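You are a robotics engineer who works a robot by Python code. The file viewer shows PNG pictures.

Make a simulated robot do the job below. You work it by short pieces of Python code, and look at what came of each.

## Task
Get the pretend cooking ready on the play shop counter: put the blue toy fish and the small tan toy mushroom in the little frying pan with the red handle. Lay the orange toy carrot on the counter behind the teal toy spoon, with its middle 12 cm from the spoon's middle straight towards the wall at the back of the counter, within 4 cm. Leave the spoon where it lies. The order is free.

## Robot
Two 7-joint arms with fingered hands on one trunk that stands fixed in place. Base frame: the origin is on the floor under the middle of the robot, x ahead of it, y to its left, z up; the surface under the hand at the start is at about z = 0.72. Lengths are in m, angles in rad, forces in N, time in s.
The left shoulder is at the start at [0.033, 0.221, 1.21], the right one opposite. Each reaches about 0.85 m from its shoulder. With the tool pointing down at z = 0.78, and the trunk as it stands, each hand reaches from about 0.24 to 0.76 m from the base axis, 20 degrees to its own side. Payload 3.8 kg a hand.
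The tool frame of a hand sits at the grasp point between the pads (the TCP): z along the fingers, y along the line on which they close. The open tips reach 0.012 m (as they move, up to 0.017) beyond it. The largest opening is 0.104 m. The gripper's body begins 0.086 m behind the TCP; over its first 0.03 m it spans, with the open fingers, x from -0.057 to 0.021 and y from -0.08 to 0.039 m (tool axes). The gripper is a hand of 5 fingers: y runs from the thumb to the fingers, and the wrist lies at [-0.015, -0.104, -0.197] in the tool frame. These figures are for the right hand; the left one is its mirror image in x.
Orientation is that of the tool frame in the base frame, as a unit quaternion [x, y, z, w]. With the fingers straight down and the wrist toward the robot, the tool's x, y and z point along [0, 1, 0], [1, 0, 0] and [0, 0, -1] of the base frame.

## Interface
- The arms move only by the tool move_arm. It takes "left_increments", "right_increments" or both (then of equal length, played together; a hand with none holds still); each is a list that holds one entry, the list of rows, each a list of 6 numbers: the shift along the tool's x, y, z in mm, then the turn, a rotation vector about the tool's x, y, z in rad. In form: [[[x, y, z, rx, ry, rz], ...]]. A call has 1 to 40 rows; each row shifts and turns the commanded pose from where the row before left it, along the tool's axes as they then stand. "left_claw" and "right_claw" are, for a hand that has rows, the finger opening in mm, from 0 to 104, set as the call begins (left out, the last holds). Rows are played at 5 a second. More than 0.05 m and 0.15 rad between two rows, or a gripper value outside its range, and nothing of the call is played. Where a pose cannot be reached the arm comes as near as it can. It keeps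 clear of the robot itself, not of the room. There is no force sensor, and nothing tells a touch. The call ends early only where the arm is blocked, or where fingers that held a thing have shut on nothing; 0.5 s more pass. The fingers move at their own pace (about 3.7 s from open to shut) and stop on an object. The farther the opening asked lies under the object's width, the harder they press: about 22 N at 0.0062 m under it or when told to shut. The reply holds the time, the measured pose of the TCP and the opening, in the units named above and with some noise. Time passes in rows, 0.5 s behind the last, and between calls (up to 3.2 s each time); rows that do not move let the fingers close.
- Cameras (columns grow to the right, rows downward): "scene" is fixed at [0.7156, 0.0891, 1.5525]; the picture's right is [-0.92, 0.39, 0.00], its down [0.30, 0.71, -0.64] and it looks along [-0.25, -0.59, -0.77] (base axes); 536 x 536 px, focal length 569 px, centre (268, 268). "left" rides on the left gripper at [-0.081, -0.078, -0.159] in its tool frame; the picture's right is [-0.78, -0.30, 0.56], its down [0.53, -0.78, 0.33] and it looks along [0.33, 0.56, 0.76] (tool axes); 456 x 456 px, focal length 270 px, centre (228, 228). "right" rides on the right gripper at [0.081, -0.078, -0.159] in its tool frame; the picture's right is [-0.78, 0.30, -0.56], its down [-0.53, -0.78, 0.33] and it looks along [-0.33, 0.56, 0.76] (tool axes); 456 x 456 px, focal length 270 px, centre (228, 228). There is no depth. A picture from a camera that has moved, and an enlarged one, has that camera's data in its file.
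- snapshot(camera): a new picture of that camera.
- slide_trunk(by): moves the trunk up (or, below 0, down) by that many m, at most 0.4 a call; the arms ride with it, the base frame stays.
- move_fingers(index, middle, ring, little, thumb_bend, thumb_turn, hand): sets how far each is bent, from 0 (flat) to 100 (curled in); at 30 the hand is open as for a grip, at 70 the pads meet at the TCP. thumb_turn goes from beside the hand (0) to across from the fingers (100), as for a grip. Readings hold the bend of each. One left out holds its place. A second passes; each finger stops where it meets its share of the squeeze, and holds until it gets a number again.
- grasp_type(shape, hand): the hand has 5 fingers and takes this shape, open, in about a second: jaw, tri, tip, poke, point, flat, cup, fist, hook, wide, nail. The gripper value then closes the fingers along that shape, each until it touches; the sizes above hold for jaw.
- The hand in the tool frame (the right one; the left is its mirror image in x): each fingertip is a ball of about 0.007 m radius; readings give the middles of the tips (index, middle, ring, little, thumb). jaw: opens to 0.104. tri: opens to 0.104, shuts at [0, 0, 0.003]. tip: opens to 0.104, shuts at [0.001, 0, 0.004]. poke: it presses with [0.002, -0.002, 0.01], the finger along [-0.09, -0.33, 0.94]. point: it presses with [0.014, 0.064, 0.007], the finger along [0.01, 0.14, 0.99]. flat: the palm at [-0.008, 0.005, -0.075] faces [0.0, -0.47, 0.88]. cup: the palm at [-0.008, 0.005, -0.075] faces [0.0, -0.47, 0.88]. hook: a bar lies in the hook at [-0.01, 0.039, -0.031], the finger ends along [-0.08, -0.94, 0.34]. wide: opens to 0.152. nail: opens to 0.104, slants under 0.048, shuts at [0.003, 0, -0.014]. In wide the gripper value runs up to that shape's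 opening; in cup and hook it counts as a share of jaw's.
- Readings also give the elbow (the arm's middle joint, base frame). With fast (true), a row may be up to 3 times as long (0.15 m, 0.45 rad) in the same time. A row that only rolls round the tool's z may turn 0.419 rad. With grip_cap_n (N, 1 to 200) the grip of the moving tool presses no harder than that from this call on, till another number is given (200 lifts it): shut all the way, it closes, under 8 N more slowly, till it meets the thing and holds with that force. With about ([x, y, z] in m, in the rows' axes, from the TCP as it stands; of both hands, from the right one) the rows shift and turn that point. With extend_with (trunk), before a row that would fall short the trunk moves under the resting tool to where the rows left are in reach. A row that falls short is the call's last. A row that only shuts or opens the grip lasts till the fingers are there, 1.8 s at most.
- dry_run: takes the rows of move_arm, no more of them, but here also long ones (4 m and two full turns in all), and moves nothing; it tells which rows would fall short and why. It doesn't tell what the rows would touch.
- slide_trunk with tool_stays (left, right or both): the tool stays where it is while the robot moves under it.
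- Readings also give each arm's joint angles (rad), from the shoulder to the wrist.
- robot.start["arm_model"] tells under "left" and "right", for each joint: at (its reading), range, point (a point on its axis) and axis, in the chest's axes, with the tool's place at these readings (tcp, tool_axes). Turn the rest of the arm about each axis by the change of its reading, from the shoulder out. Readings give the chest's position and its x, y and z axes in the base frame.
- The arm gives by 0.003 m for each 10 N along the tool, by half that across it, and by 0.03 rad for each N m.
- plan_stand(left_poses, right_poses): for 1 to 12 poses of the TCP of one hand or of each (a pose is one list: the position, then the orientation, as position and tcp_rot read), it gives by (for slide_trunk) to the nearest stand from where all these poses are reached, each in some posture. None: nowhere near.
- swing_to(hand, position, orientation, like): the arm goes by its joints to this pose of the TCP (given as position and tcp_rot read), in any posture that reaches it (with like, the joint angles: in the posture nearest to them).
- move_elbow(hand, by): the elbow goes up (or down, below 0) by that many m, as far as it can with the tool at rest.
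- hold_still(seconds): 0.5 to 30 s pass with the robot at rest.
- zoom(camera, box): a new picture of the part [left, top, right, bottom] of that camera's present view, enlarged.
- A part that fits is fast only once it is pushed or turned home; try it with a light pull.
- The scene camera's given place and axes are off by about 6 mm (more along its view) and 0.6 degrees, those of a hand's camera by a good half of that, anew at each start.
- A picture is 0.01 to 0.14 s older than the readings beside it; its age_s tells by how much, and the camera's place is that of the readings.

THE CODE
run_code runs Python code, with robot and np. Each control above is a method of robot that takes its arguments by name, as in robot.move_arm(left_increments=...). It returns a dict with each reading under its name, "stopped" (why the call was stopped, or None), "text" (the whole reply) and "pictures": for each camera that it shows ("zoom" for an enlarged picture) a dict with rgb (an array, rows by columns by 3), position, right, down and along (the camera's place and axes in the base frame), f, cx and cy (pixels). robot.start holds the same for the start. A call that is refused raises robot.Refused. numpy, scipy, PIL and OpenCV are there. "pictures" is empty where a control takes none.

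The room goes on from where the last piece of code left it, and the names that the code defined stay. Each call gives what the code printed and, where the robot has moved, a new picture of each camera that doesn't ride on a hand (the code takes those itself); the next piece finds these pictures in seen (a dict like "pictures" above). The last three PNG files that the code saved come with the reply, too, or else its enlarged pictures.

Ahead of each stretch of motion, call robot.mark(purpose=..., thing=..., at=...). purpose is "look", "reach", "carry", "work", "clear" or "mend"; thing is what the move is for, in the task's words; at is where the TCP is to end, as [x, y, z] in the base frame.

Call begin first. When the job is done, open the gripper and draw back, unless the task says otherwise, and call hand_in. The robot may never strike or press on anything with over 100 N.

Request:
begin()

```text
The code runs in /workdir/runs/start0.
time: 0.0
left_position: [0.4888, -0.096, 1.0272]
left_tcp_rot: [0.707, 0.707, 0.0, 0.0]
left_gripper_width: 0.1039
left_shape: jaw
left_bend: [30.0, 30.0, 30.0, 30.0, 30.0, 97.0]
left_fingertips: [[-0.0064, 0.0579, 0.0027], [0.0111, 0.0582, 0.0044], [0.028, 0.0596, -0.0001], [0.0434, 0.057, -0.019], [-0.0007, -0.0595, 0.0026]]
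left_joint angles: [1.232, 0.073, -1.127, 1.696, 0.496, -1.827, 1.206]
left_elbow: [0.3072, 0.2163, 1.1012]
right_position: [0.3402, -0.4884, 0.9866]
right_tcp_rot: [0.708, 0.707, 0.0, -0.001]
right_gripper_width: 0.1039
right_shape: jaw
right_bend: [30.0, 30.0, 30.0, 30.0, 30.0, 97.0]
right_fingertips: [[0.0053, 0.0584, 0.0027], [-0.0111, 0.0586, 0.0044], [-0.0277, 0.0592, -0.0004], [-0.0432, 0.0563, -0.0188], [-0.0001, -0.0593, 0.0024]]
right_joint angles: [0.094, 2.566, -0.92, 2.169, 0.935, 0.265, 1.201]
right_elbow: [0.0496, -0.3982, 1.4434]
trunk travel left (down, up): [-0.285, 0.172]
chest position: [0.0046, 0.0005, 1.2129]
chest axes: [[0.9961, -0.0002, -0.0884], [0.0002, 1.0, 0.0001], [0.0884, -0.0001, 0.9961]]
at 0 s; pictures: scene
```

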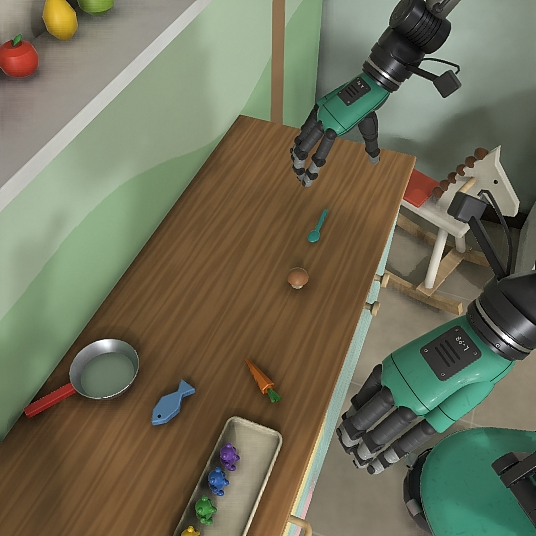

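```python
from PIL import Image
import json
print(robot.start.keys())
print(robot.start['arm_model'])
S=robot.start['pictures']['scene']
print({k:v for k,v in S.items() if k!='rgb'})
def save(p,name,s=1):
    im=Image.fromarray(np.asarray(p['rgb']).astype(np.uint8))
    if s!=1: im=im.resize((int(im.width*s),int(im.height*s)),Image.LANCZOS)
    im.save(name)
save(S,'scene.png',2)
L0=robot.snapshot(camera='left')['pictures']['left']
R0=robot.snapshot(camera='right')['pictures']['right']
save(L0,'l.png',2);save(R0,'r.png',2)
for p in (L0,R0): print({k:v for k,v in p.items() if k!='rgb'})
```

```text
dict_keys(['stopped', 'text', 'time', 'left_position', 'left_tcp_rot', 'left_gripper_width', 'left_shape', 'left_bend', 'left_fingertips', 'left_joint angles', 'left_elbow', 'right_position', 'right_tcp_rot', 'right_gripper_width', 'right_shape', 'right_bend', 'right_fingertips', 'right_joint angles', 'right_elbow', 'trunk travel left (down, up)', 'chest position', 'chest axes', 'pictures', 'arm_model'])
{'left': {'at': [1.23185, 0.07383, -1.12801, 1.69576, 0.49532, -1.82788, 1.20602], 'range': [[-1.15192, 2.96706], [-0.40143, 2.56563], [-2.56563, 2.56563], [0.03491, 2.51327], [-2.86234, 2.86234], [-2.00713, 2.00713], [-3.00197, 3.00197]], 'point': [[0.0284, 0.1522, -0.0014], [0.0284, 0.2213, -0.0014], [0.1111, 0.2277, -0.0297], [0.3099, 0.2162, -0.0843], [0.347, 0.1202, -0.0481], [0.3654, -0.0813, 0.0458], [0.4026, -0.0813, 0.0053]], 'axis': [[0.0, -1.0, 0.0001], [0.3234, 0.0001, 0.9463], [-0.9437, -0.0738, 0.3225], [-0.2623, -0.4273, -0.8652], [-0.0824, 0.9033, -0.4211], [-0.6877, -0.3574, -0.6319], [-0.6766, 0.0001, 0.7363]], 'slides': [False, False, False, False, False, False, False], 'tcp': [0.4885, -0.0963, -0.1403], 'tool_axes': [[-0.0005, 1.0, -0.0005], [0.9953, 0.0005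, 0.0973], [0.0973, -0.0005, -0.9953]]}, 'right': {'at': [0.09338, 2.56494, -0.91996, 2.16962, 0.9348, 0.26564, 1.20026], 'range': [[-1.15192, 2.96706], [-0.40143, 2.56563], [-2.56563, 2.56563], [0.03491, 2.51327], [-2.86234, 2.86234], [-2.00713, 2.00713], [-3.00197, 3.00197]], 'point': [[0.0284, -0.1519, -0.0014], [0.0284, -0.2209, -0.0014], [0.0208, -0.2687, 0.0717], [0.0223, -0.3998, 0.2312], [0.0922, -0.4498, 0.1641], [0.2223, -0.5042, -0.0087], [0.2596, -0.5041, -0.0492]], 'axis': [[0.0, -1.0, 0.0001], [-0.9947, 0.0, -0.1029], [-0.0863, -0.5451, 0.834], [0.7574, 0.508, 0.4103], [0.5832, -0.2436, -0.7749], [0.6861, -0.3629, 0.6305], [0.6769, 0.001, -0.736]], 'slides': [False, False, False, False, False, False, False], 'tcp': [0.3455, -0.4889, -0.1948], 'tool_axes': [[-0.0001, 1.0, 0.0013], [0.9952, -0.0001, 0.0977], [0.0977, 0.0013, -0.9952]]}}
{'position': array([0.7156, 0.0891, 1.5525]), 'right': array([-0.9211,  0.3894,  0.    ]), 'down': array([ 0.2986,  0.7063, -0.6419]), 'along': array([-0.2499, -0.5912, -0.7668]), 'f': 569.1, 'cx': 268.0, 'cy': 268.0, 'age_s': 0.088}
{'position': array([ 0.4111, -0.178 ,  1.1861]), 'right': array([-0.2954, -0.7757, -0.5577]), 'down': array([-0.777 ,  0.5348, -0.3323]), 'along': array([ 0.556 ,  0.3351, -0.7606]), 'f': 270.0, 'cx': 228.0, 'cy': 228.0, 'age_s': 0.096}
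{'position': array([ 0.2633, -0.408 ,  1.1455]), 'right': array([ 0.2965, -0.7777,  0.5543]), 'down': array([-0.7771, -0.5338, -0.3335]), 'along': array([ 0.5552, -0.3318, -0.7626]), 'f': 270.0, 'cx': 228.0, 'cy': 228.0, 'age_s': 0.111}
at 0 s; pictures: scene.png, l.png, r.png
```

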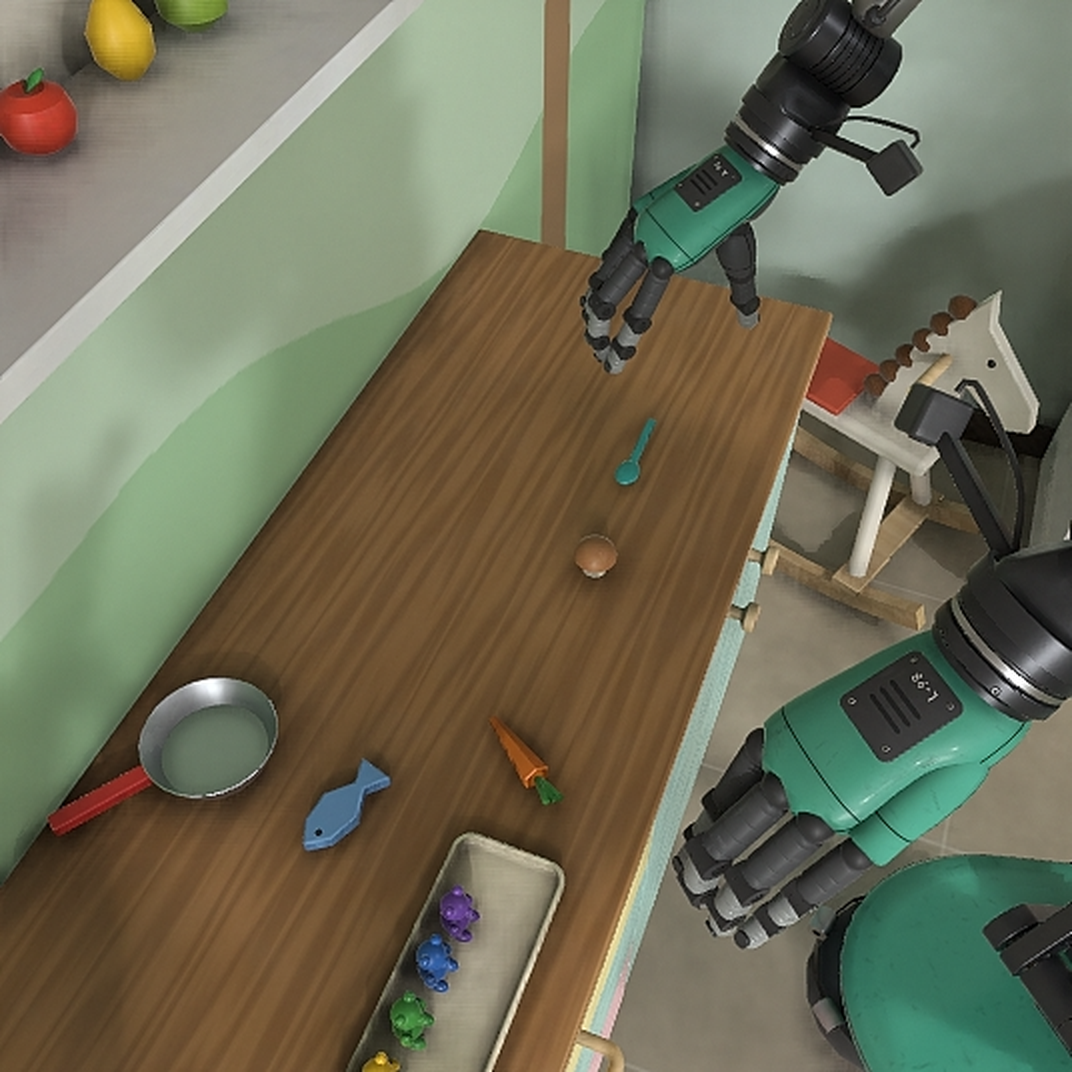

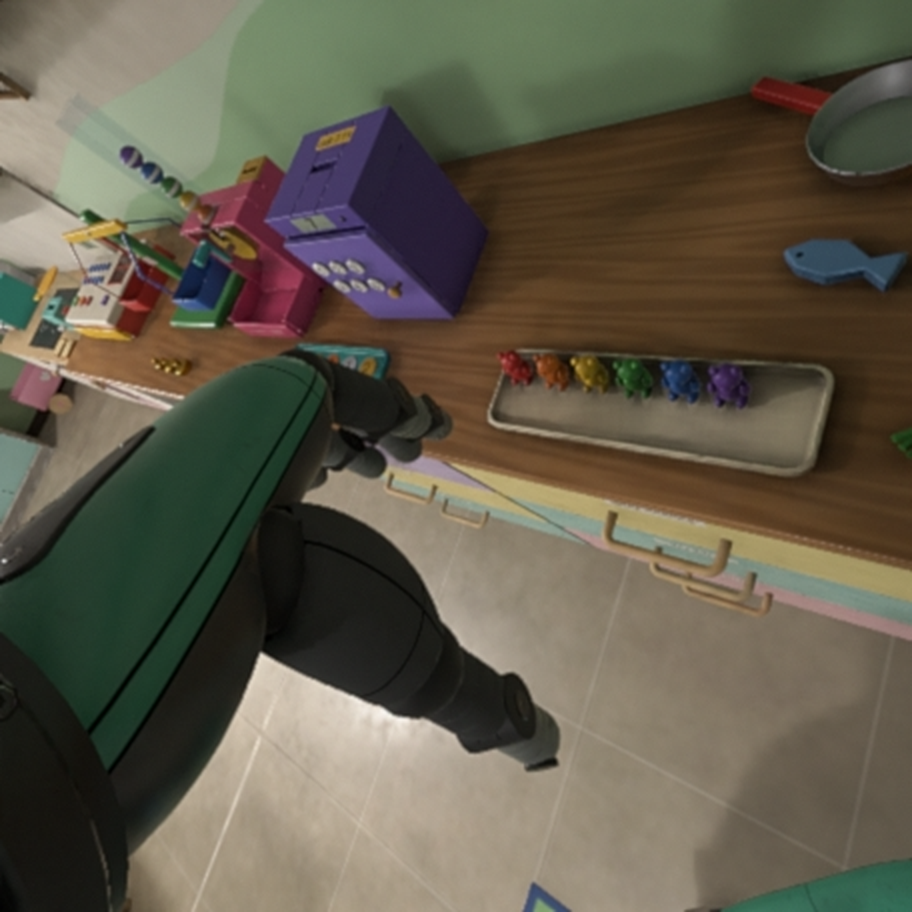

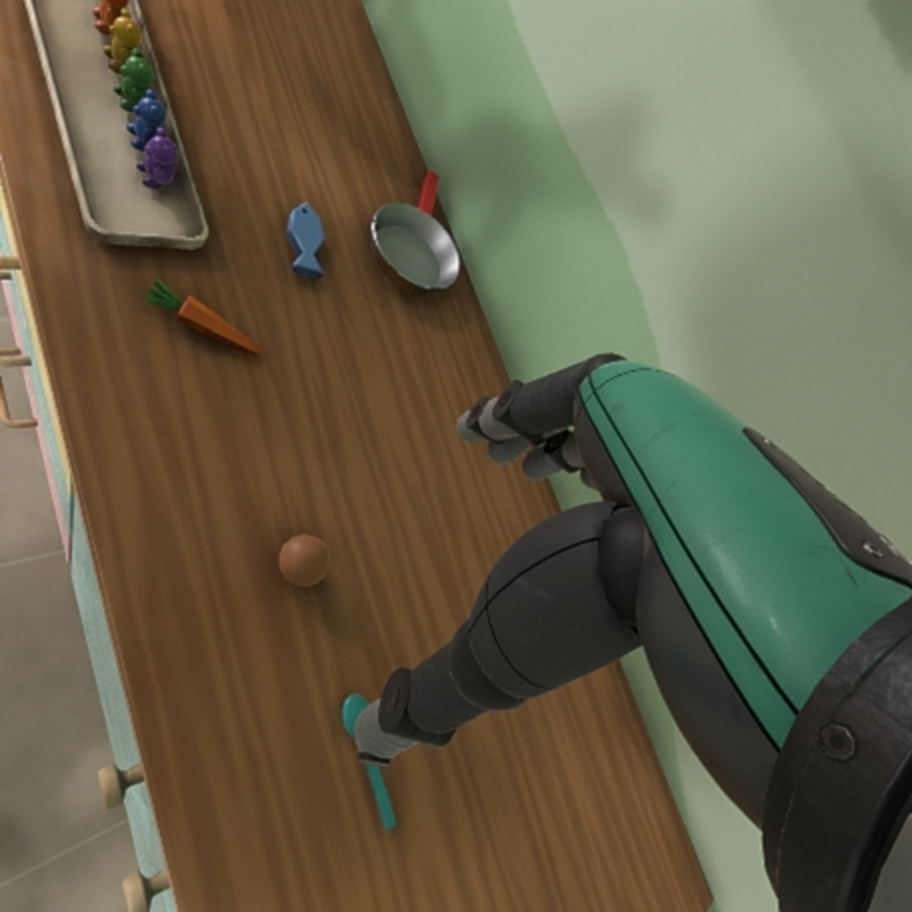

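```python
def zoom(cam,c,h):
    r=robot.zoom(camera=cam,box=[c[0]-h,c[1]-h,c[0]+h,c[1]+h])
    return r['pictures']['zoom']
Z={}
Z['s_fish']=zoom('scene',(173,403),40)
Z['s_car']=zoom('scene',(264,381),40)
Z['s_mush']=zoom('scene',(298,278),40)
Z['s_spoon']=zoom('scene',(318,226),40)
Z['r_fish']=zoom('right',(153,120),36)
Z['r_car']=zoom('right',(102,159),36)
Z['r_mush']=zoom('right',(152,280),36)
Z['r_spoon']=zoom('right',(186,380),42)
Z['s_pan']=zoom('scene',(84,376),64)
Z['r_pan']=zoom('right',(208,116),40)
Z['l_fish']=zoom('left',(420,130),36)
Z['l_pan']=zoom('left',(412,60),44)
for k,p in Z.items(): print(k,p['rgb'].shape,p['f'],p['cx'],p['cy'],p['position'],p['along'])
def tile(keys,name):
    ims=[np.asarray(Z[k]['rgb']).astype(np.uint8) for k in keys]
    h=max(i.shape[0] for i in ims)
    out=np.zeros((h*((len(ims)+1)//2),h*2,3),np.uint8)
    for n,i in enumerate(ims): out[(n//2)*h:(n//2)*h+i.shape[0],(n%2)*h:(n%2)*h+i.shape[1]]=i
    Image.fromarray(out).save(name)
tile(['s_fish','s_car','s_mush','s_spoon'],'a.png')
tile(['r_fish','r_car','r_mush','r_spoon'],'b.png')
tile(['s_pan','r_pan','l_fish','l_pan'],'c.png')
```

```text
s_fish (536, 536, 3) 3813.1 904.5 -636.5 [0.7156 0.0891 1.5525] [-0.2499 -0.5912 -0.7668]
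s_car (536, 536, 3) 3813.1 294.8 -489.1 [0.7156 0.0891 1.5525] [-0.2499 -0.5912 -0.7668]
s_mush (536, 536, 3) 3813.1 67.0 201.0 [0.7156 0.0891 1.5525] [-0.2499 -0.5912 -0.7668]
s_spoon (536, 536, 3) 3813.1 -67.0 549.4 [0.7156 0.0891 1.5525] [-0.2499 -0.5912 -0.7668]
r_fish (456, 456, 3) 1710.0 703.0 912.0 [ 0.2633 -0.408   1.1455] [ 0.5552 -0.3318 -0.7626]
r_car (456, 456, 3) 1710.0 1026.0 665.0 [ 0.2633 -0.408   1.1455] [ 0.5552 -0.3318 -0.7626]
r_mush (456, 456, 3) 1710.0 709.3 -101.3 [ 0.2633 -0.408   1.1455] [ 0.5552 -0.3318 -0.7626]
r_spoon (456, 456, 3) 1465.7 456.0 -597.1 [ 0.2633 -0.408   1.1455] [ 0.5552 -0.3318 -0.7626]
s_pan (536, 536, 3) 2383.2 1038.5 -184.2 [0.7156 0.0891 1.5525] [-0.2499 -0.5912 -0.7668]
r_pan (456, 456, 3) 1539.0 342.0 866.4 [ 0.2633 -0.408   1.1455] [ 0.5552 -0.3318 -0.7626]
l_fish (456, 456, 3) 1710.0 -988.0 848.7 [ 0.4111 -0.178   1.1861] [ 0.556   0.3351 -0.7606]
l_pan (456, 456, 3) 1399.1 -725.5 1098.5 [ 0.4111 -0.178   1.1861] [ 0.556   0.3351 -0.7606]
at 0 s; pictures: a.png, b.png, c.png
```

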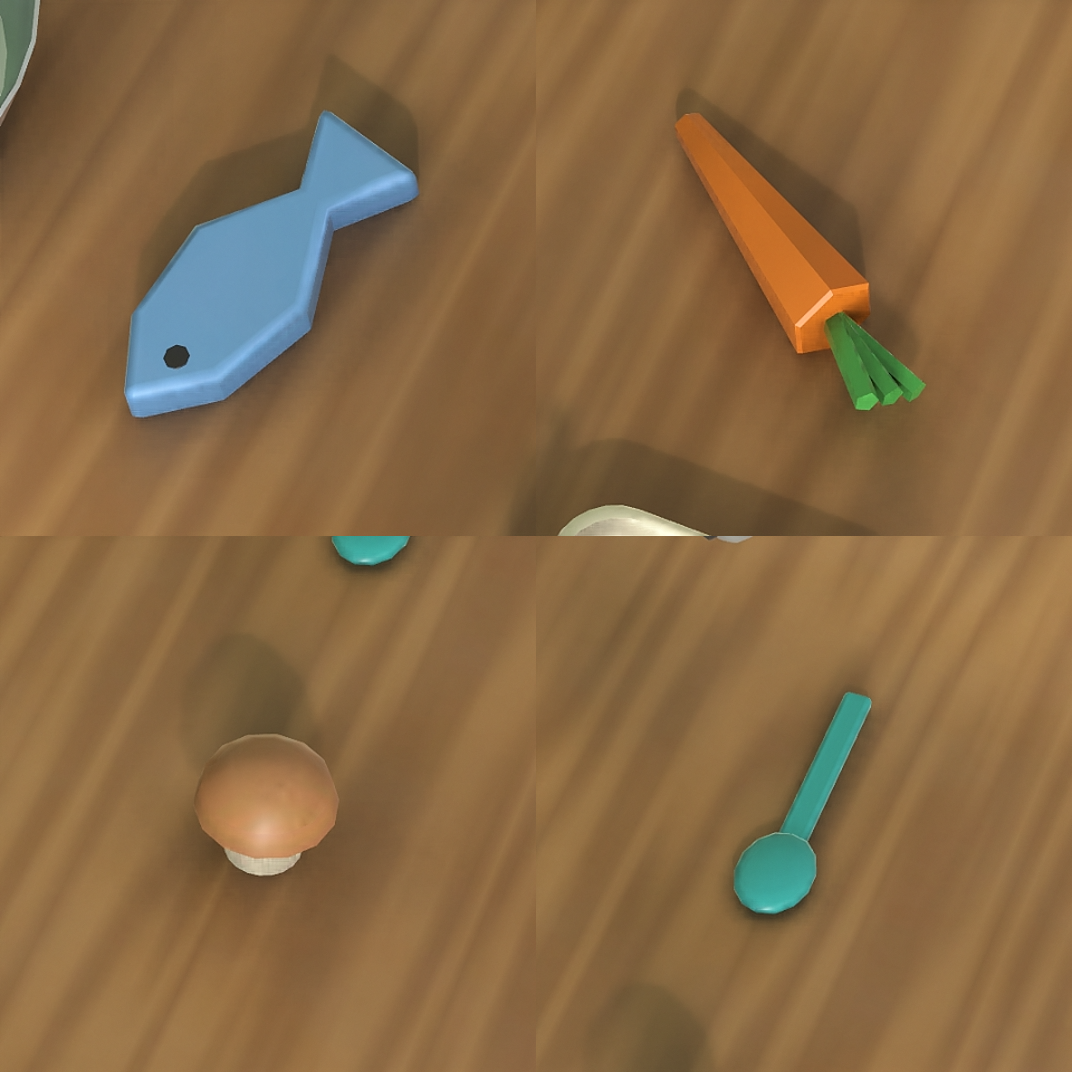

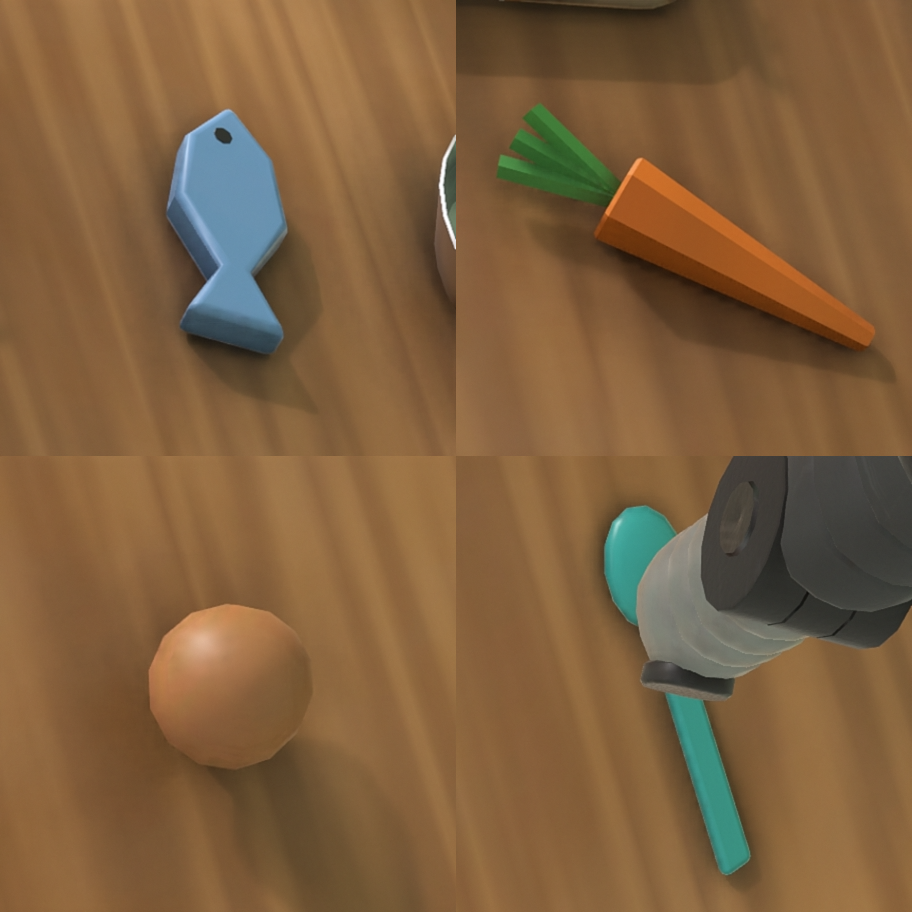

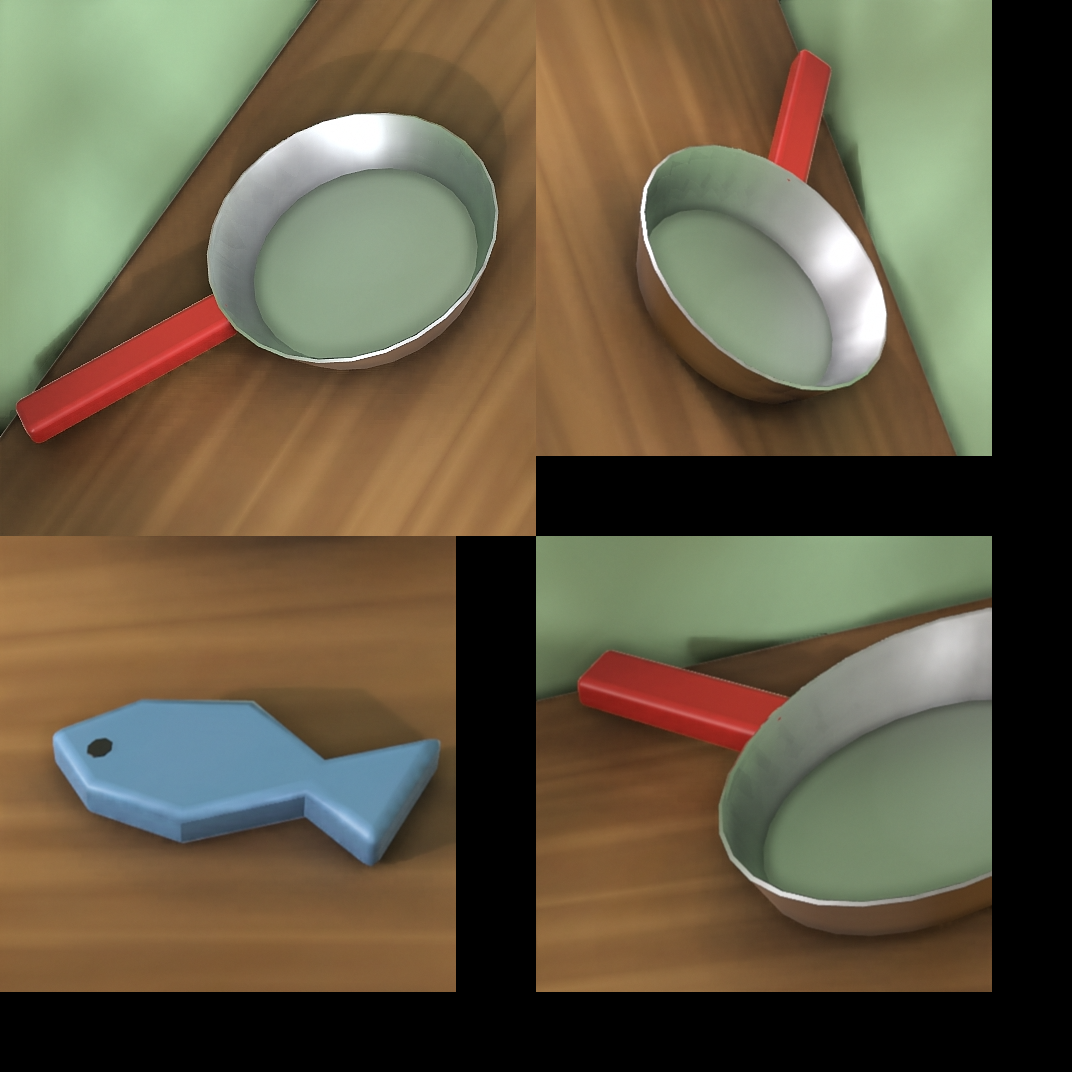

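```python
np.set_printoptions(precision=4,suppress=True,linewidth=150)
def ray(p,u,v):
    d=np.array(p['along'])+np.array(p['right'])*(u-p['cx'])/p['f']+np.array(p['down'])*(v-p['cy'])/p['f']
    return np.array(p['position']),d/np.linalg.norm(d)
def onz(p,u,v,z):
    o,d=ray(p,u,v); return o+d*(z-o[2])/d[2]
def tri(obs):
    A=np.zeros((3,3));b=np.zeros(3);rs=[ray(*o) for o in obs]
    for o,d in rs:
        M=np.eye(3)-np.outer(d,d);A+=M;b+=M@o
    x=np.linalg.solve(A,b)
    return x,np.array([np.linalg.norm(np.cross(x-o,d)) for o,d in rs])
def proj(p,X):
    d=np.array(X)-np.array(p['position']); z=d@np.array(p['along'])
    return np.array([p['cx']+p['f']*(d@np.array(p['right']))/z,p['cy']+p['f']*(d@np.array(p['down']))/z])
obs={
'eye':[(Z['s_fish'],176.5,356.5),(Z['r_fish'],223.5,135.5),(Z['l_fish'],99.5,748-536)],
'tailA':[(Z['s_fish'],326,114),(Z['r_fish'],280,331),(Z['l_fish'],436,742-536)],
'tailB':[(Z['s_fish'],413,175),(Z['r_fish'],190,308),(Z['l_fish'],373,839-536)],
'cartip':[(Z['s_car'],686-536,121),(Z['r_car'],870-456,339)],
'leafA':[(Z['s_car'],867-536,401),(Z['r_car'],531-456,110)],
'leafC':[(Z['s_car'],916-536,391),(Z['r_car'],499-456,167)],
'mush':[(Z['s_mush'],267,797-536),(Z['r_mush'],231,686-456)],
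'spoonend':[(Z['s_spoon'],859-536,696-536),(Z['r_spoon'],737-456,866-456)],
'handleA':[(Z['s_pan'],18,404),(Z['r_pan'],829-536,66),(Z['l_pan'],610-536,651-536)],
'handleB':[(Z['s_pan'],34,432),(Z['r_pan'],804-536,51),(Z['l_pan'],580-536,682-536)],
}
for k,o in obs.items(): print(k,*tri(o))
print('eye s-r',tri(obs['eye'][:2]),'r-l',tri(obs['eye'][1:]))
for nm,(u,v) in dict(wall1=(240,115),wall2=(0,443),fr1=(416,157),fr2=(279,535)).items(): print(nm,onz(S,u,v,0.72))
for nm,(u,v) in dict(wall1=(181,0),wall2=(356,453),fr1=(0,86),fr2=(89,456)).items(): print(nm,onz(R0,u,v,0.72))
for nm,(u,v) in dict(wall1=(223,81),wall2=(456,27),fr1=(210,225),fr2=(456,283)).items(): print(nm,onz(L0,u,v,0.72))
```

```text
eye [ 0.7175 -0.3399  0.7242] [0.0022 0.0028 0.0044]
tailA [ 0.6657 -0.3885  0.7221] [0.0028 0.0032 0.0052]
tailB [ 0.6515 -0.3641  0.7221] [0.0025 0.0034 0.0049]
cartip [ 0.5532 -0.3859  0.7119] [0.0017 0.0017]
leafA [ 0.5443 -0.2901  0.7267] [0.0019 0.0019]
leafC [ 0.5305 -0.2918  0.7179] [0.0021 0.0021]
mush [ 0.4024 -0.5032  0.7264] [0.0028 0.0028]
spoonend [ 0.2587 -0.6669  0.6984] [0.0029 0.0029]
handleA [ 0.9078 -0.4303  0.7347] [0.0032 0.0024 0.0054]
handleB [ 0.9046 -0.4173  0.734 ] [0.0033 0.0017 0.0049]
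eye s-r (array([ 0.7185, -0.3377,  0.7232]), array([0.0008, 0.0008])) r-l (array([ 0.7091, -0.3397,  0.7336]), array([0.002, 0.002]))
wall1 [ 0.3165 -1.032   0.72  ]
wall2 [ 0.9536 -0.3922  0.72  ]
fr1 [ 0.005  -0.7254  0.72  ]
fr2 [ 0.6161 -0.1076  0.72  ]
wall1 [ 1.1179 -0.2206  0.72  ]
wall2 [ 0.2897 -1.0346  0.72  ]
fr1 [ 0.551  -0.1638  0.72  ]
fr2 [ 0.1821 -0.5303  0.72  ]
wall1 [ 1.2171 -0.1303  0.72  ]
wall2 [ 0.8302 -0.5181  0.72  ]
fr1 [0.7895 0.0687 0.72  ]
fr2 [ 0.4643 -0.2537  0.72  ]
at 0 s; pictures: none, as the robot has not moved
```

```python
Z['s_rh']=zoom('scene',(335,150),56)
Z['s_lh']=zoom('scene',(372,440),50)
Z['s_tray']=zoom('scene',(232,470),60)
Z['s_knob']=zoom('scene',(380,295),44)
Z['r_f']=zoom('right',(255,215),40)
Z['r_tray']=zoom('right',(66,70),62)
Z['r_knob']=zoom('right',(66,415),40)
Z['l_tray']=zoom('left',(360,200),62)
tile(['s_rh','s_lh','s_tray','s_knob'],'a.png')
tile(['r_f','r_tray','r_knob','l_tray'],'b.png')
print('pan',onz(Z['s_pan'],353,238,0.74),onz(Z['r_pan'],763-536,268,0.74))
from scipy.spatial.transform import Rotation as Rot
def Rdown(yaw,pitch=0.0,roll=0.0):
    # yaw: heading of tool y; pitch>0 tips the fingers outward (z toward +y heading)
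    y=np.array([np.cos(yaw),np.sin(yaw),0]);z=np.array([0,0,-1.]);x=np.cross(y,z)
    R=np.stack([x,y,z],1)
    return R@Rot.from_rotvec([-pitch,0,0]).as_matrix()@Rot.from_rotvec([0,roll,0]).as_matrix()
def pose(p,R): return [float(v) for v in list(p)+list(Rot.from_matrix(R).as_quat())]
for yaw in (0,-20,-45,-60):
    for pit in (0,15):
        try:
            r=robot.plan_stand(right_poses=[pose([0.79,-0.48,0.73],Rdown(np.radians(yaw),np.radians(pit)))])
            print(yaw,pit,r['text'])
        except robot.Refused as e: print(e)
```

```text
pan [ 0.7783 -0.4443  0.74  ] [ 0.7655 -0.4478  0.74  ]
0 0 by: None
0 15 by: None
-20 0 by: None
-20 15 by: -0.2
-45 0 by: None
-45 15 by: None
-60 0 by: None
-60 15 by: None
at 0 s; pictures: scene, a.png, b.png
```

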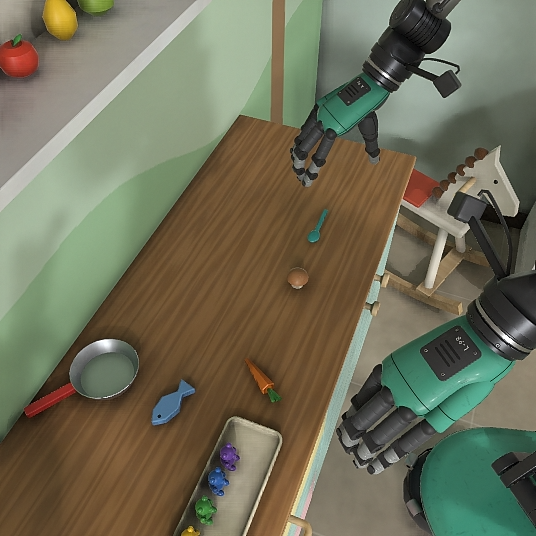

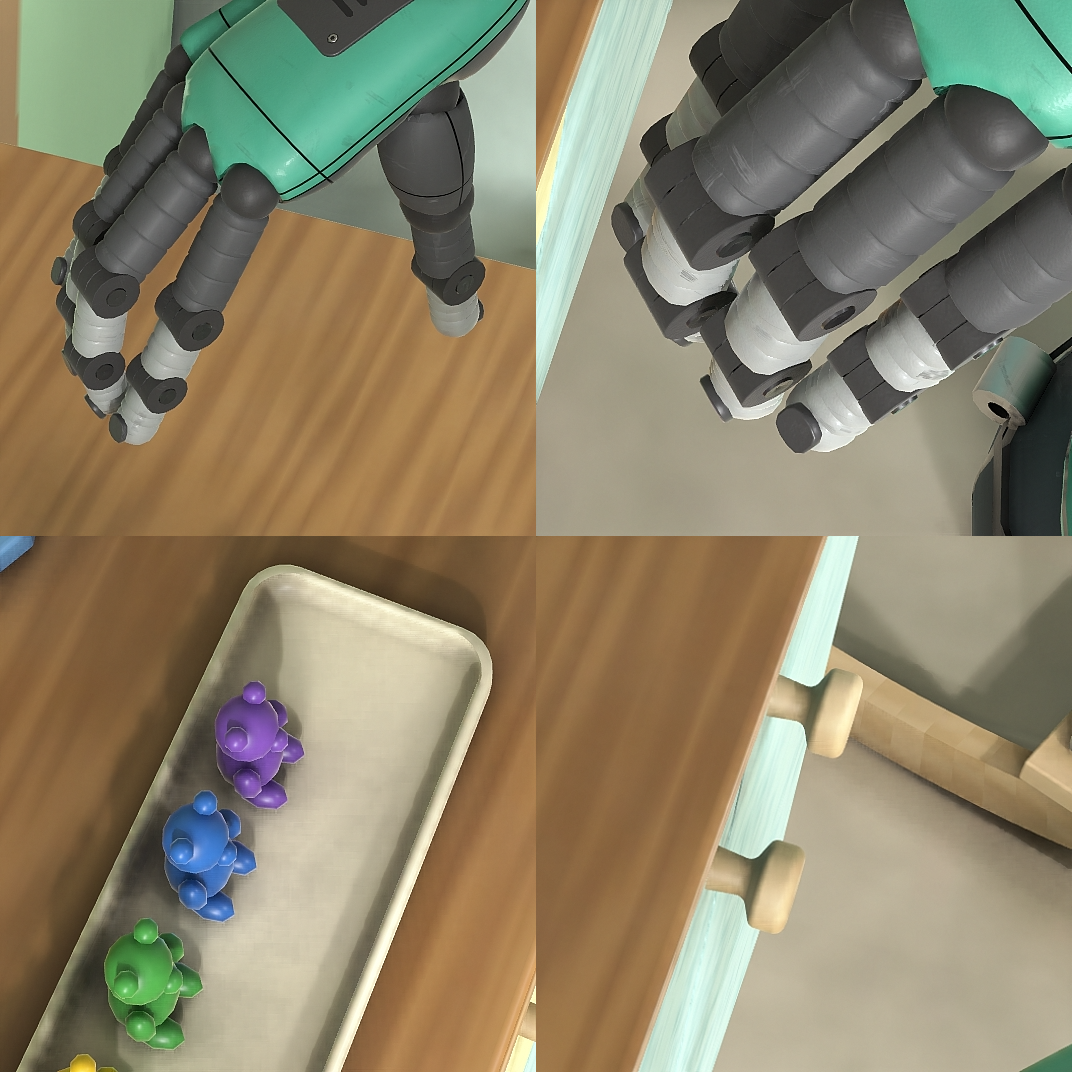

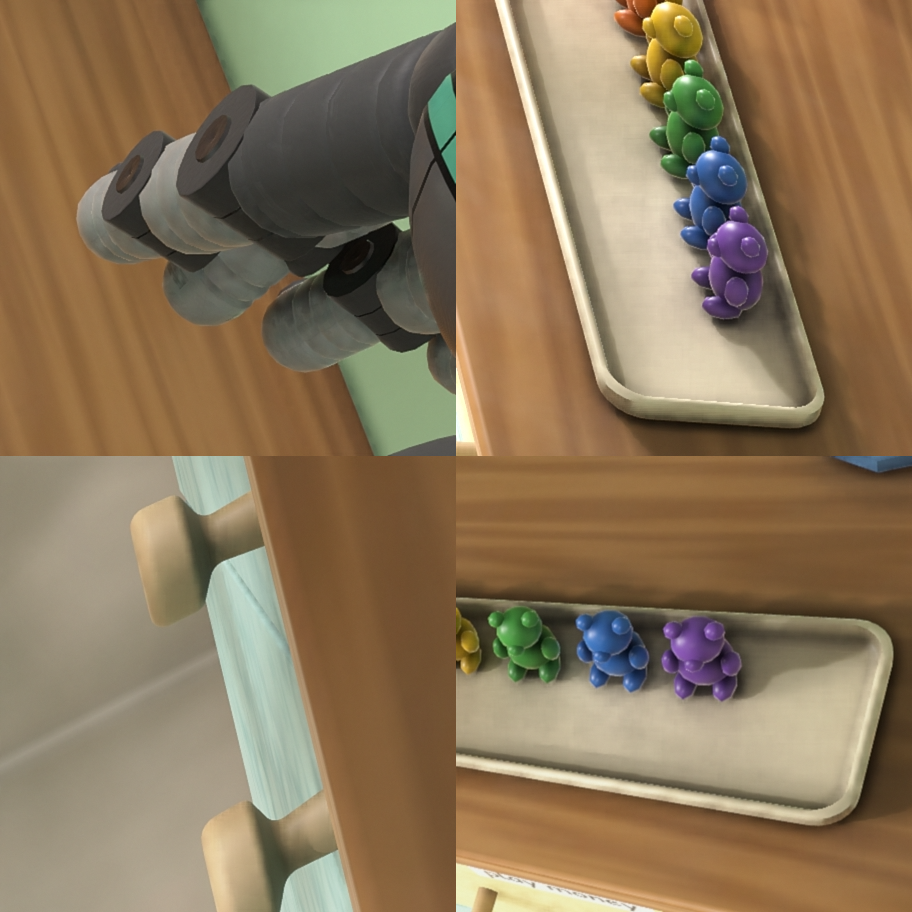

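```python
from scipy.optimize import least_squares
st=robot.start
def TR(r,h): return np.array(r[h+'_position']),Rot.from_quat(r[h+'_tcp_rot']).as_matrix()
def tips(r,h):
    p,R=TR(r,h); return p+np.array(r[h+'_fingertips'])@R.T
for t in tips(st,'right'): print('R',proj(Z['s_rh'],t),proj(Z['r_f'],t),proj(Z['r_spoon'],t))
for t in tips(st,'left'): print('L',proj(Z['s_lh'],t)+[536,0],proj(L0,t)*2)
obs.update({
'pear1':[(Z['s_tray'],254.5,692.5-536),(Z['r_tray'],750-456,247),(Z['l_tray'],715-456,631.5-456)],
'pear2':[(Z['s_tray'],236,740-536),(Z['r_tray'],737.5-456,215),(Z['l_tray'],672.5-456,629.5-456)],
'bear1':[(Z['s_tray'],205,803-536),(Z['r_tray'],728-456,176),(Z['l_tray'],622-456,626-456)],
'bear2':[(Z['s_tray'],182,852-536),(Z['r_tray'],719-456,146),(Z['l_tray'],583-456,622-456)],
'gear1':[(Z['s_tray'],146,931-536),(Z['r_tray'],705-456,100),(Z['l_tray'],529-456,619-456)],
'gear2':[(Z['s_tray'],126,985-536),(Z['r_tray'],692-456,70),(Z['l_tray'],496-456,616-456)],
'knob1':[(Z['s_knob'],776-536,887-536),(Z['r_knob'],169,560-456)],
})
for k,o in obs.items(): print(k,*tri(o))
```

```text
R [168.0046 405.7123] [135.8882 225.6498] [ 514.8453 -669.909 ]
R [144.5838 378.2953] [213.2621 289.3783] [ 588.534  -609.2158]
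R [121.3099 335.6906] [316.1542 334.6557] [ 686.5256 -566.0949]
R [111.5368 259.0092] [475.997  366.7438] [ 838.7554 -535.535 ]
R [487.1036 300.8682] [-134.5292 1103.6424] [257.3075 166.2663]
L [687.6221 180.3736] [435.2952 428.8826]
L [731.1031 269.1173] [406.2232 452.3998]
L [773.5743 346.5404] [369.8646 467.3435]
L [846.8413 379.1217] [313.2375 477.4982]
L [1242.4373  -18.2886] [528.903  735.7902]
eye [ 0.7175 -0.3399  0.7242] [0.0022 0.0028 0.0044]
tailA [ 0.6657 -0.3885  0.7221] [0.0028 0.0032 0.0052]
tailB [ 0.6515 -0.3641  0.7221] [0.0025 0.0034 0.0049]
cartip [ 0.5532 -0.3859  0.7119] [0.0017 0.0017]
leafA [ 0.5443 -0.2901  0.7267] [0.0019 0.0019]
leafC [ 0.5305 -0.2918  0.7179] [0.0021 0.0021]
mush [ 0.4024 -0.5032  0.7264] [0.0028 0.0028]
spoonend [ 0.2587 -0.6669  0.6984] [0.0029 0.0029]
handleA [ 0.9078 -0.4303  0.7347] [0.0032 0.0024 0.0054]
handleB [ 0.9046 -0.4173  0.734 ] [0.0033 0.0017 0.0049]
pear1 [ 0.6366 -0.2394  0.758 ] [0.0021 0.003  0.0039]
pear2 [ 0.6478 -0.2268  0.7584] [0.0019 0.0031 0.0039]
bear1 [ 0.6638 -0.2118  0.7578] [0.0018 0.0028 0.0036]
bear2 [ 0.676  -0.1998  0.7582] [0.0014 0.0026 0.0033]
gear1 [ 0.6942 -0.1815  0.7582] [0.0013 0.0025 0.003 ]
gear2 [ 0.705  -0.169   0.7587] [0.0014 0.0031 0.0039]
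knob1 [ 0.217  -0.4836  0.5516] [0.0041 0.0041]
at 0 s; pictures: none, as the robot has not moved
```

```python
for k,p in Z.items(): p['cam']={'s':'scene','r':'right','l':'left'}[k[0]]
S['cam']='scene';R0['cam']='right';L0['cam']='left'
CAL={c:np.zeros(6) for c in ('scene','right','left')}
def fix(p,cal=None):
    c=(cal or CAL)[p['cam']]
    R=np.stack([p['right'],p['down'],p['along']],1)
    R2=R@Rot.from_rotvec(c[3:]).as_matrix()
    q=dict(p);q['position']=np.array(p['position'])+R@c[:3];q['right'],q['down'],q['along']=R2.T
    return q
tr=tips(st,'right');tl=tips(st,'left')
known=[(Z['s_rh'],138,423,tr[0]),(Z['s_rh'],455,313,tr[4]),(Z['r_f'],122,218,tr[0]),(Z['r_f'],209,280,tr[1]),(Z['r_f'],308,326,tr[2]),(Z['s_lh'],824-536,418,tl[3])]
wall=[(Z['s_pan'],319,0),(Z['s_pan'],0,438),(Z['r_pan'],778-536,0),(Z['r_pan'],958-536,456),(Z['r_f'],197,0),(Z['r_f'],374,456),(Z['l_pan'],0,164),(Z['l_pan'],456,63),(S,240,115)]
def BA(obs,verbose=True):
    keys=list(obs)
    x0=np.concatenate([np.zeros(18),[0.71,np.radians(45),0.95]]+[tri(obs[k])[0] for k in keys])
    def res(x):
        cal={'scene':x[:6],'right':x[6:12],'left':x[12:18]};h,a,dw=x[18:21]
        r=list(x[:6]/[.005,.005,.009,.008,.008,.008])+list(x[6:12]/[.003,.003,.005,.005,.005,.005])+list(x[12:18]/[.003,.003,.005,.005,.005,.005])
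        P=dict(zip(keys,x[21:].reshape(-1,3)))
        for k in keys:
            for p,u,v in obs[k]:
                s=0.0012 if k in('eye','pear1','pear2','bear1','bear2','gear1','gear2') else 0.002
                r+=list((proj(fix(p,cal),P[k])-[u,v])/p['f']/s)
        for p,u,v,X in known:
            d=np.linalg.norm(X-p['position'])
            r+=list((proj(fix(p,cal),X)-[u,v])/p['f']*d/0.0012)
        n=np.array([np.sin(a),-np.cos(a),0])
        for p,u,v in wall: r.append((onz(fix(p,cal),u,v,h)@n-dw)/0.0015)
        r.append((P['spoonend'][2]-h-0.005)/0.002)
        r.append((P['cartip'][2]-h-0.004)/0.003)
        return np.array(r)
    s=least_squares(res,x0,x_scale=0.01)
    x=s.x;cov=np.linalg.inv(s.jac.T@s.jac);sd=np.sqrt(np.diag(cov))
    CAL.update({'scene':x[:6],'right':x[6:12],'left':x[12:18]})
    P=dict(zip(keys,x[21:].reshape(-1,3)))
    if verbose:
        print('cost',s.cost,len(s.fun)-len(x));print(CAL);print('h,a,dw',x[18],np.degrees(x[19]),x[20],sd[18:21])
        for i,k in enumerate(keys): print(k,P[k],sd[21+3*i:24+3*i])
    return P,x[18:21]
P,(H,A,DW)=BA(obs)
```

```text
cost 8.170344766278529 59
{'scene': array([ 0.0025, -0.0037,  0.0053,  0.003 ,  0.0076,  0.0075]), 'right': array([ 0.0014,  0.0015, -0.0001,  0.0016, -0.0006,  0.0018]), 'left': array([-0.0001,  0.0018,  0.0023, -0.0006,  0.0031,  0.0016])}
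h,a,dw 0.7180543491383726 44.70084929014656 0.9473764600374122 [0.0033 0.0039 0.0033]
eye [ 0.708  -0.3396  0.7331] [0.0019 0.0015 0.0024]
tailA [ 0.6566 -0.3872  0.7317] [0.002  0.0015 0.0026]
tailB [ 0.6431 -0.3633  0.7313] [0.0019 0.0015 0.0026]
cartip [ 0.5449 -0.3863  0.7227] [0.0019 0.0014 0.0028]
leafA [ 0.5371 -0.2923  0.736 ] [0.0018 0.0015 0.0026]
leafC [ 0.5234 -0.2938  0.7274] [0.0018 0.0015 0.0027]
mush [ 0.3959 -0.499   0.7406] [0.0015 0.0016 0.0037]
spoonend [ 0.2575 -0.6509  0.723 ] [0.0018 0.0027 0.0036]
handleA [ 0.8941 -0.429   0.7437] [0.0031 0.002  0.0031]
handleB [ 0.8915 -0.4162  0.7427] [0.0031 0.002  0.0031]
pear1 [ 0.6291 -0.2407  0.7661] [0.0016 0.0014 0.002 ]
pear2 [ 0.6401 -0.2283  0.7665] [0.0017 0.0014 0.0021]
bear1 [ 0.656  -0.2136  0.7658] [0.0017 0.0014 0.0021]
bear2 [ 0.6683 -0.2019  0.7657] [0.0018 0.0014 0.0022]
gear1 [ 0.6862 -0.1838  0.7657] [0.0019 0.0015 0.0022]
gear2 [ 0.6969 -0.1717  0.7663] [0.0019 0.0015 0.0023]
knob1 [ 0.2154 -0.4796  0.5683] [0.0023 0.002  0.0066]
at 0 s; pictures: none, as the robot has not moved
```

```python
H=0.719
F={k:fix(p) for k,p in Z.items()}
fish_top={'nose':(128,392),'hL':(134,315),'bL':(196,227),'wL':(303,190),'tA':(326,113),'tB':(415,176),'wR':(328,208),'bR':(305,310),'hR':(222,380)}
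FT={k:onz(F['s_fish'],*v,0.7325) for k,v in fish_top.items()}
for k,v in FT.items(): print(k,v)
ax=FT['nose']-(FT['tA']+FT['tB'])/2;print('fish len',np.linalg.norm(ax),np.degrees(np.arctan2(ax[1],ax[0])),'w',np.linalg.norm(FT['bL']-FT['bR']),np.linalg.norm(FT['hL']-FT['hR']),np.linalg.norm(FT['wL']-FT['wR']),np.linalg.norm(FT['tA']-FT['tB']))
# thickness from left camera
a=onz(F['l_fish'],182,812-536,0.7325)
for z in (0.722,0.72,0.718): print(z,proj(F['l_fish'],[a[0],a[1],z])+[0,536])
# carrot
print('car corners',onz(F['r_car'],640-456,158,0.735),onz(F['r_car'],595-456,236,0.724),onz(F['s_car'],833-536,318,0.729),onz(F['s_car'],797-536,325,0.732),onz(F['s_car'],868-536,284,0.732))
print('car ridge',tri([(F['s_car'],831-536,290),(F['r_car'],630-456,182)]))
# spoon
sa=onz(F['s_spoon'],859-536,694-536,0.723);sb=onz(F['s_spoon'],759-536,910-536,0.723);print('spoon',sa,sb,(sa+sb)/2,onz(F['r_spoon'],634-456,506-456,0.723))
SPM=(sa+sb)/2;nW=np.array([np.sin(A),-np.cos(A),0]);print('target',SPM+0.12*nW)
# mushroom
d=np.linalg.norm(P['mush']-F['r_mush']['position'])
print('mush',onz(F['r_mush'],149,686-456,0.74),onz(F['r_mush'],313,686-456,0.74),onz(F['s_mush'],195,800-536,0.74),onz(F['s_mush'],339,800-536,0.74))
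print('stem',onz(F['s_mush'],225,850-536,0.72),onz(F['s_mush'],302,850-536,0.72),onz(F['s_mush'],264,876-536,0.719))
# pan rim
rs=[(208,262),(222,204),(270,147),(325,119),(380,113),(440,126),(484,165),(498,215),(485,270),(440,325),(385,355),(320,363),(255,346),(220,308)]
rr=[(641,212),(650,172),(690,147),(740,149),(800,178),(850,226),(880,285),(887,325),(870,370),(825,390),(770,382),(705,340),(660,280)]
def circ(pts):
    pts=np.array(pts)[:,:2];s=least_squares(lambda c:np.linalg.norm(pts-c[:2],axis=1)-c[2],[*pts.mean(0),0.05]);return s.x,np.abs(s.fun).max()
for z in (0.74,0.745,0.75): print(z,circ([onz(F['s_pan'],u,v,z) for u,v in rs]),circ([onz(F['r_pan'],u-536,v,z) for u,v in rr]))
bs=[(255,275),(270,228),(320,183),(385,168),(440,182),(472,220),(477,255),(265,322),(295,352)]
print('bottom',circ([onz(F['s_pan'],u,v,0.722) for u,v in bs]))
print('tray',onz(F['s_tray'],270,567-536,0.735),onz(F['s_tray'],488,645-536,0.735))
Sf=fix(S)
for z in (1.0,1.1,1.15,1.2,1.25):
    print(z,[onz(Sf,u,v,z)@nW for u,v in ((0,190),(196,0))],onz(Sf,0,190,z),onz(Sf,196,0,z))
print('front',[onz(Sf,u,v,H)@nW for u,v in ((416,157),(279,535))])
```

```text
nose [ 0.7206 -0.3361  0.7325]
hL [ 0.714  -0.354   0.7325]
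bL [ 0.6943 -0.3699  0.7325]
wL [ 0.6683 -0.3691  0.7325]
tA [ 0.6569 -0.3865  0.7325]
tB [ 0.6427 -0.362   0.7325]
wR [ 0.6643 -0.3622  0.7325]
bR [ 0.6773 -0.3394  0.7325]
hR [ 0.7    -0.3304  0.7325]
fish len 0.08035271194546043 28.296878240934827 w 0.0349329488101602 0.027450420386699013 0.0079318077188702 0.028325804498930844
0.722 [183.4305 835.4486]
0.72 [183.6872 839.8567]
0.718 [183.9421 844.2349]
car corners [ 0.5441 -0.3172  0.735 ] [ 0.5238 -0.3193  0.724 ] [ 0.5341 -0.3184  0.729 ] [ 0.5434 -0.3186  0.732 ] [ 0.5235 -0.3219  0.732 ]
car ridge (array([ 0.5337, -0.3202,  0.739 ]), array([0.0002, 0.0002]))
spoon [ 0.2572 -0.6521  0.723 ] [ 0.3263 -0.5826  0.723 ] [ 0.2918 -0.6174  0.723 ] [ 0.328  -0.5839  0.723 ]
target [ 0.3762 -0.7026  0.723 ]
mush [ 0.3868 -0.4817  0.74  ] [ 0.4057 -0.5174  0.74  ] [ 0.4144 -0.5068  0.74  ] [ 0.3782 -0.4911  0.74  ]
stem [ 0.407  -0.5018  0.72  ] [ 0.3873 -0.4932  0.72  ] [ 0.4006 -0.4899  0.719 ]
0.74 (array([ 0.7654, -0.4533,  0.0556]), np.float64(0.0008043919912624209)) (array([ 0.7698, -0.4509,  0.0559]), np.float64(0.0008261391198854731))
0.745 (array([ 0.7651, -0.45  ,  0.0552]), np.float64(0.0007994317949307703)) (array([ 0.7636, -0.4504,  0.0552]), np.float64(0.0008159603852618061))
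0.75 (array([ 0.7647, -0.4467,  0.0549]), np.float64(0.0007944715986026099)) (array([ 0.7573, -0.4499,  0.0545]), np.float64(0.00080578165082449))
bottom (array([ 0.7652, -0.4505,  0.0432]), np.float64(0.0005702152645122929))
tray [ 0.6053 -0.2929  0.735 ] [ 0.5482 -0.2374  0.735 ]
1.0 [np.float64(1.021462624575464), np.float64(1.0243810521208978)] [ 0.8185 -0.6271  1.    ] [ 0.3705 -1.0745  1.    ]
1.1 [np.float64(0.9159285080116256), np.float64(0.9183171282238485)] [ 0.7989 -0.498   1.1   ] [ 0.4323 -0.8642  1.1   ]
1.15 [np.float64(0.8631614497297067), np.float64(0.8652851662753239)] [ 0.7892 -0.4334  1.15  ] [ 0.4632 -0.759   1.15  ]
1.2 [np.float64(0.8103943914477875), np.float64(0.8122532043267991)] [ 0.7794 -0.3688  1.2   ] [ 0.4941 -0.6538  1.2   ]
1.25 [np.float64(0.7576273331658683), np.float64(0.7592212423782746)] [ 0.7696 -0.3042  1.25  ] [ 0.525  -0.5486  1.25  ]
front [np.float64(0.5080854543780763), np.float64(0.5078581601111664)]
at 0 s; pictures: none, as the robot has not moved
```

```python
rad=np.radians
def RD(yaw,pit=0,roll=0): return Rdown(rad(yaw),rad(pit),rad(roll))
def ps(lst):
    return robot.plan_stand(right_poses=[pose(p,R) for p,R in lst])['text']
for nm,p in (('pan',[0.765,-0.45,0.735]),('panN',[0.740,-0.437,0.745]),('fish',[0.69,-0.352,0.73])):
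    for yaw in (0,-15,-30,-45,-62):
        print(nm,yaw,[ps([(p,RD(yaw,pit))]) for pit in (0,5,10,15,20,30)])
for nm,p,yaws in (('car',[0.536,-0.335,0.73],(9,)),('goal',[0.376,-0.703,0.73],(9,-20,-45)),('mush',[0.396,-0.499,0.74],(9,-20,-45,-70,-100))):
    for yaw in yaws: print(nm,yaw,[ps([(p,RD(yaw,pit))]) for pit in (0,10,20)])
```

```text
pan 0 ['by: None', 'by: -0.2', 'by: -0.2', 'by: -0.2', 'by: -0.2', 'by: -0.2']
pan -15 ['by: None', 'by: -0.2', 'by: -0.2', 'by: -0.2', 'by: -0.2', 'by: -0.2']
pan -30 ['by: -0.2', 'by: -0.2', 'by: -0.2', 'by: -0.2', 'by: -0.2', 'by: -0.2']
pan -45 ['by: None', 'by: -0.2', 'by: -0.2', 'by: -0.2', 'by: -0.2', 'by: -0.2']
pan -62 ['by: None', 'by: None', 'by: None', 'by: -0.2', 'by: -0.2', 'by: -0.2']
panN 0 ['by: -0.2', 'by: -0.2', 'by: -0.2', 'by: -0.2', 'by: -0.2', 'by: -0.2']
panN -15 ['by: -0.2', 'by: -0.2', 'by: -0.2', 'by: -0.2', 'by: -0.2', 'by: -0.2']
panN -30 ['by: -0.2', 'by: -0.2', 'by: -0.2', 'by: -0.2', 'by: -0.2', 'by: -0.2']
panN -45 ['by: -0.2', 'by: -0.2', 'by: -0.2', 'by: -0.2', 'by: -0.2', 'by: -0.2']
panN -62 ['by: -0.2', 'by: -0.2', 'by: -0.2', 'by: -0.2', 'by: -0.2', 'by: -0.2']
fish 0 ['by: -0.2', 'by: -0.2', 'by: -0.2', 'by: -0.2', 'by: -0.2', 'by: -0.2']
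fish -15 ['by: -0.2', 'by: -0.2', 'by: -0.2', 'by: -0.2', 'by: -0.2', 'by: -0.2']
fish -30 ['by: -0.2', 'by: -0.2', 'by: -0.2', 'by: -0.2', 'by: -0.2', 'by: -0.2']
fish -45 ['by: -0.2', 'by: -0.2', 'by: -0.2', 'by: -0.2', 'by: -0.2', 'by: -0.2']
fish -62 ['by: -0.2', 'by: -0.2', 'by: -0.2', 'by: -0.2', 'by: -0.2', 'by: -0.2']
car 9 ['by: -0.1', 'by: 0.0', 'by: 0.0']
goal 9 ['by: -0.2', 'by: -0.2', 'by: -0.2']
goal -20 ['by: -0.2', 'by: -0.2', 'by: -0.2']
goal -45 ['by: -0.2', 'by: -0.1', 'by: -0.1']
mush 9 ['by: 0.0', 'by: 0.0', 'by: 0.0']
mush -20 ['by: 0.0', 'by: 0.0', 'by: 0.0']
mush -45 ['by: 0.0', 'by: 0.0', 'by: 0.0']
mush -70 ['by: 0.0', 'by: 0.0', 'by: 0.0']
mush -100 ['by: 0.0', 'by: 0.0', 'by: -0.1']
at 0 s; pictures: scene
```

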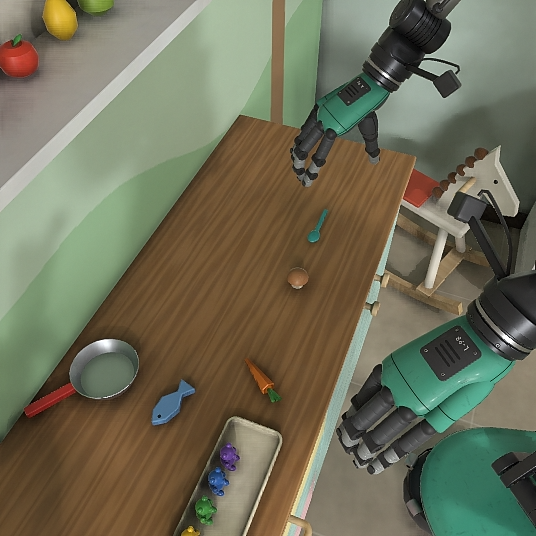

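```python
AM=robot.start['arm_model']
def fk(h,q,chest):
    m=AM[h];R=np.eye(3);t=np.zeros(3);pts=[]
    for i in range(7):
        pt=np.array(m['point'][i]);ax=np.array(m['axis'][i]);ax=ax/np.linalg.norm(ax)
        pts.append(R@pt+t)
        Ri=Rot.from_rotvec(ax*(q[i]-m['at'][i])).as_matrix()
        t=R@(pt-Ri@pt)+t;R=R@Ri
    cp,cR=chest
    return cp+cR@(R@np.array(m['tcp'])+t),cR@R@np.array(m['tool_axes']).T,np.array([cp+cR@p for p in pts])
def chest(r): return np.array(r['chest position']),np.array(r['chest axes']).T
print(fk('right',st['right_joint angles'],chest(st)))
print(fk('left',st['left_joint angles'],chest(st)))
def by_for(p,R):
    return robot.plan_stand(right_poses=[pose(p,R)]).get('by')
for z in (0.55,0.735,0.85):
    out=[]
    for x in np.arange(0.60,0.92,0.01): out.append((round(x,2),by_for([x,-0.206,z],RD(0))))
    ch=[out[0]]+[out[i] for i in range(1,len(out)) if out[i][1]!=out[i-1][1]]
    print(z,ch)
```

```text
(array([ 0.3317, -0.4891,  0.9888]), array([[ 0.0016,  0.9999,  0.0101],
       [ 1.    , -0.0017, -0.0001],
       [-0.0001,  0.0101, -0.9999]]), array([[ 0.0327, -0.1514,  1.209 ],
       [ 0.0327, -0.2204,  1.209 ],
       [ 0.0316, -0.2681,  1.2825],
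       [ 0.047 , -0.3991,  1.4414],
       [ 0.1108, -0.4492,  1.3685],
       [ 0.2252, -0.5039,  1.1851],
       [ 0.2588, -0.504 ,  1.1414]]))
(array([ 0.4786, -0.0965,  1.0305]), array([[ 0.001 ,  1.    ,  0.009 ],
       [ 1.    , -0.001 , -0.0025],
       [-0.0024,  0.009 , -1.    ]]), array([[ 0.0328,  0.1527,  1.209 ],
       [ 0.0328,  0.2218,  1.209 ],
       [ 0.1127,  0.2281,  1.1735],
       [ 0.3059,  0.2164,  1.1016],
       [ 0.346 ,  0.1204,  1.1345],
       [ 0.3724, -0.081 ,  1.2267],
       [ 0.4059, -0.0811,  1.1831]]))
0.55 [(np.float64(0.6), -0.2), (np.float64(0.76), None)]
0.735 [(np.float64(0.6), -0.1), (np.float64(0.65), -0.2), (np.float64(0.81), None)]
0.85 [(np.float64(0.6), 0.0), (np.float64(0.62), -0.1), (np.float64(0.67), -0.2), (np.float64(0.81), None)]
at 0 s; pictures: scene
```

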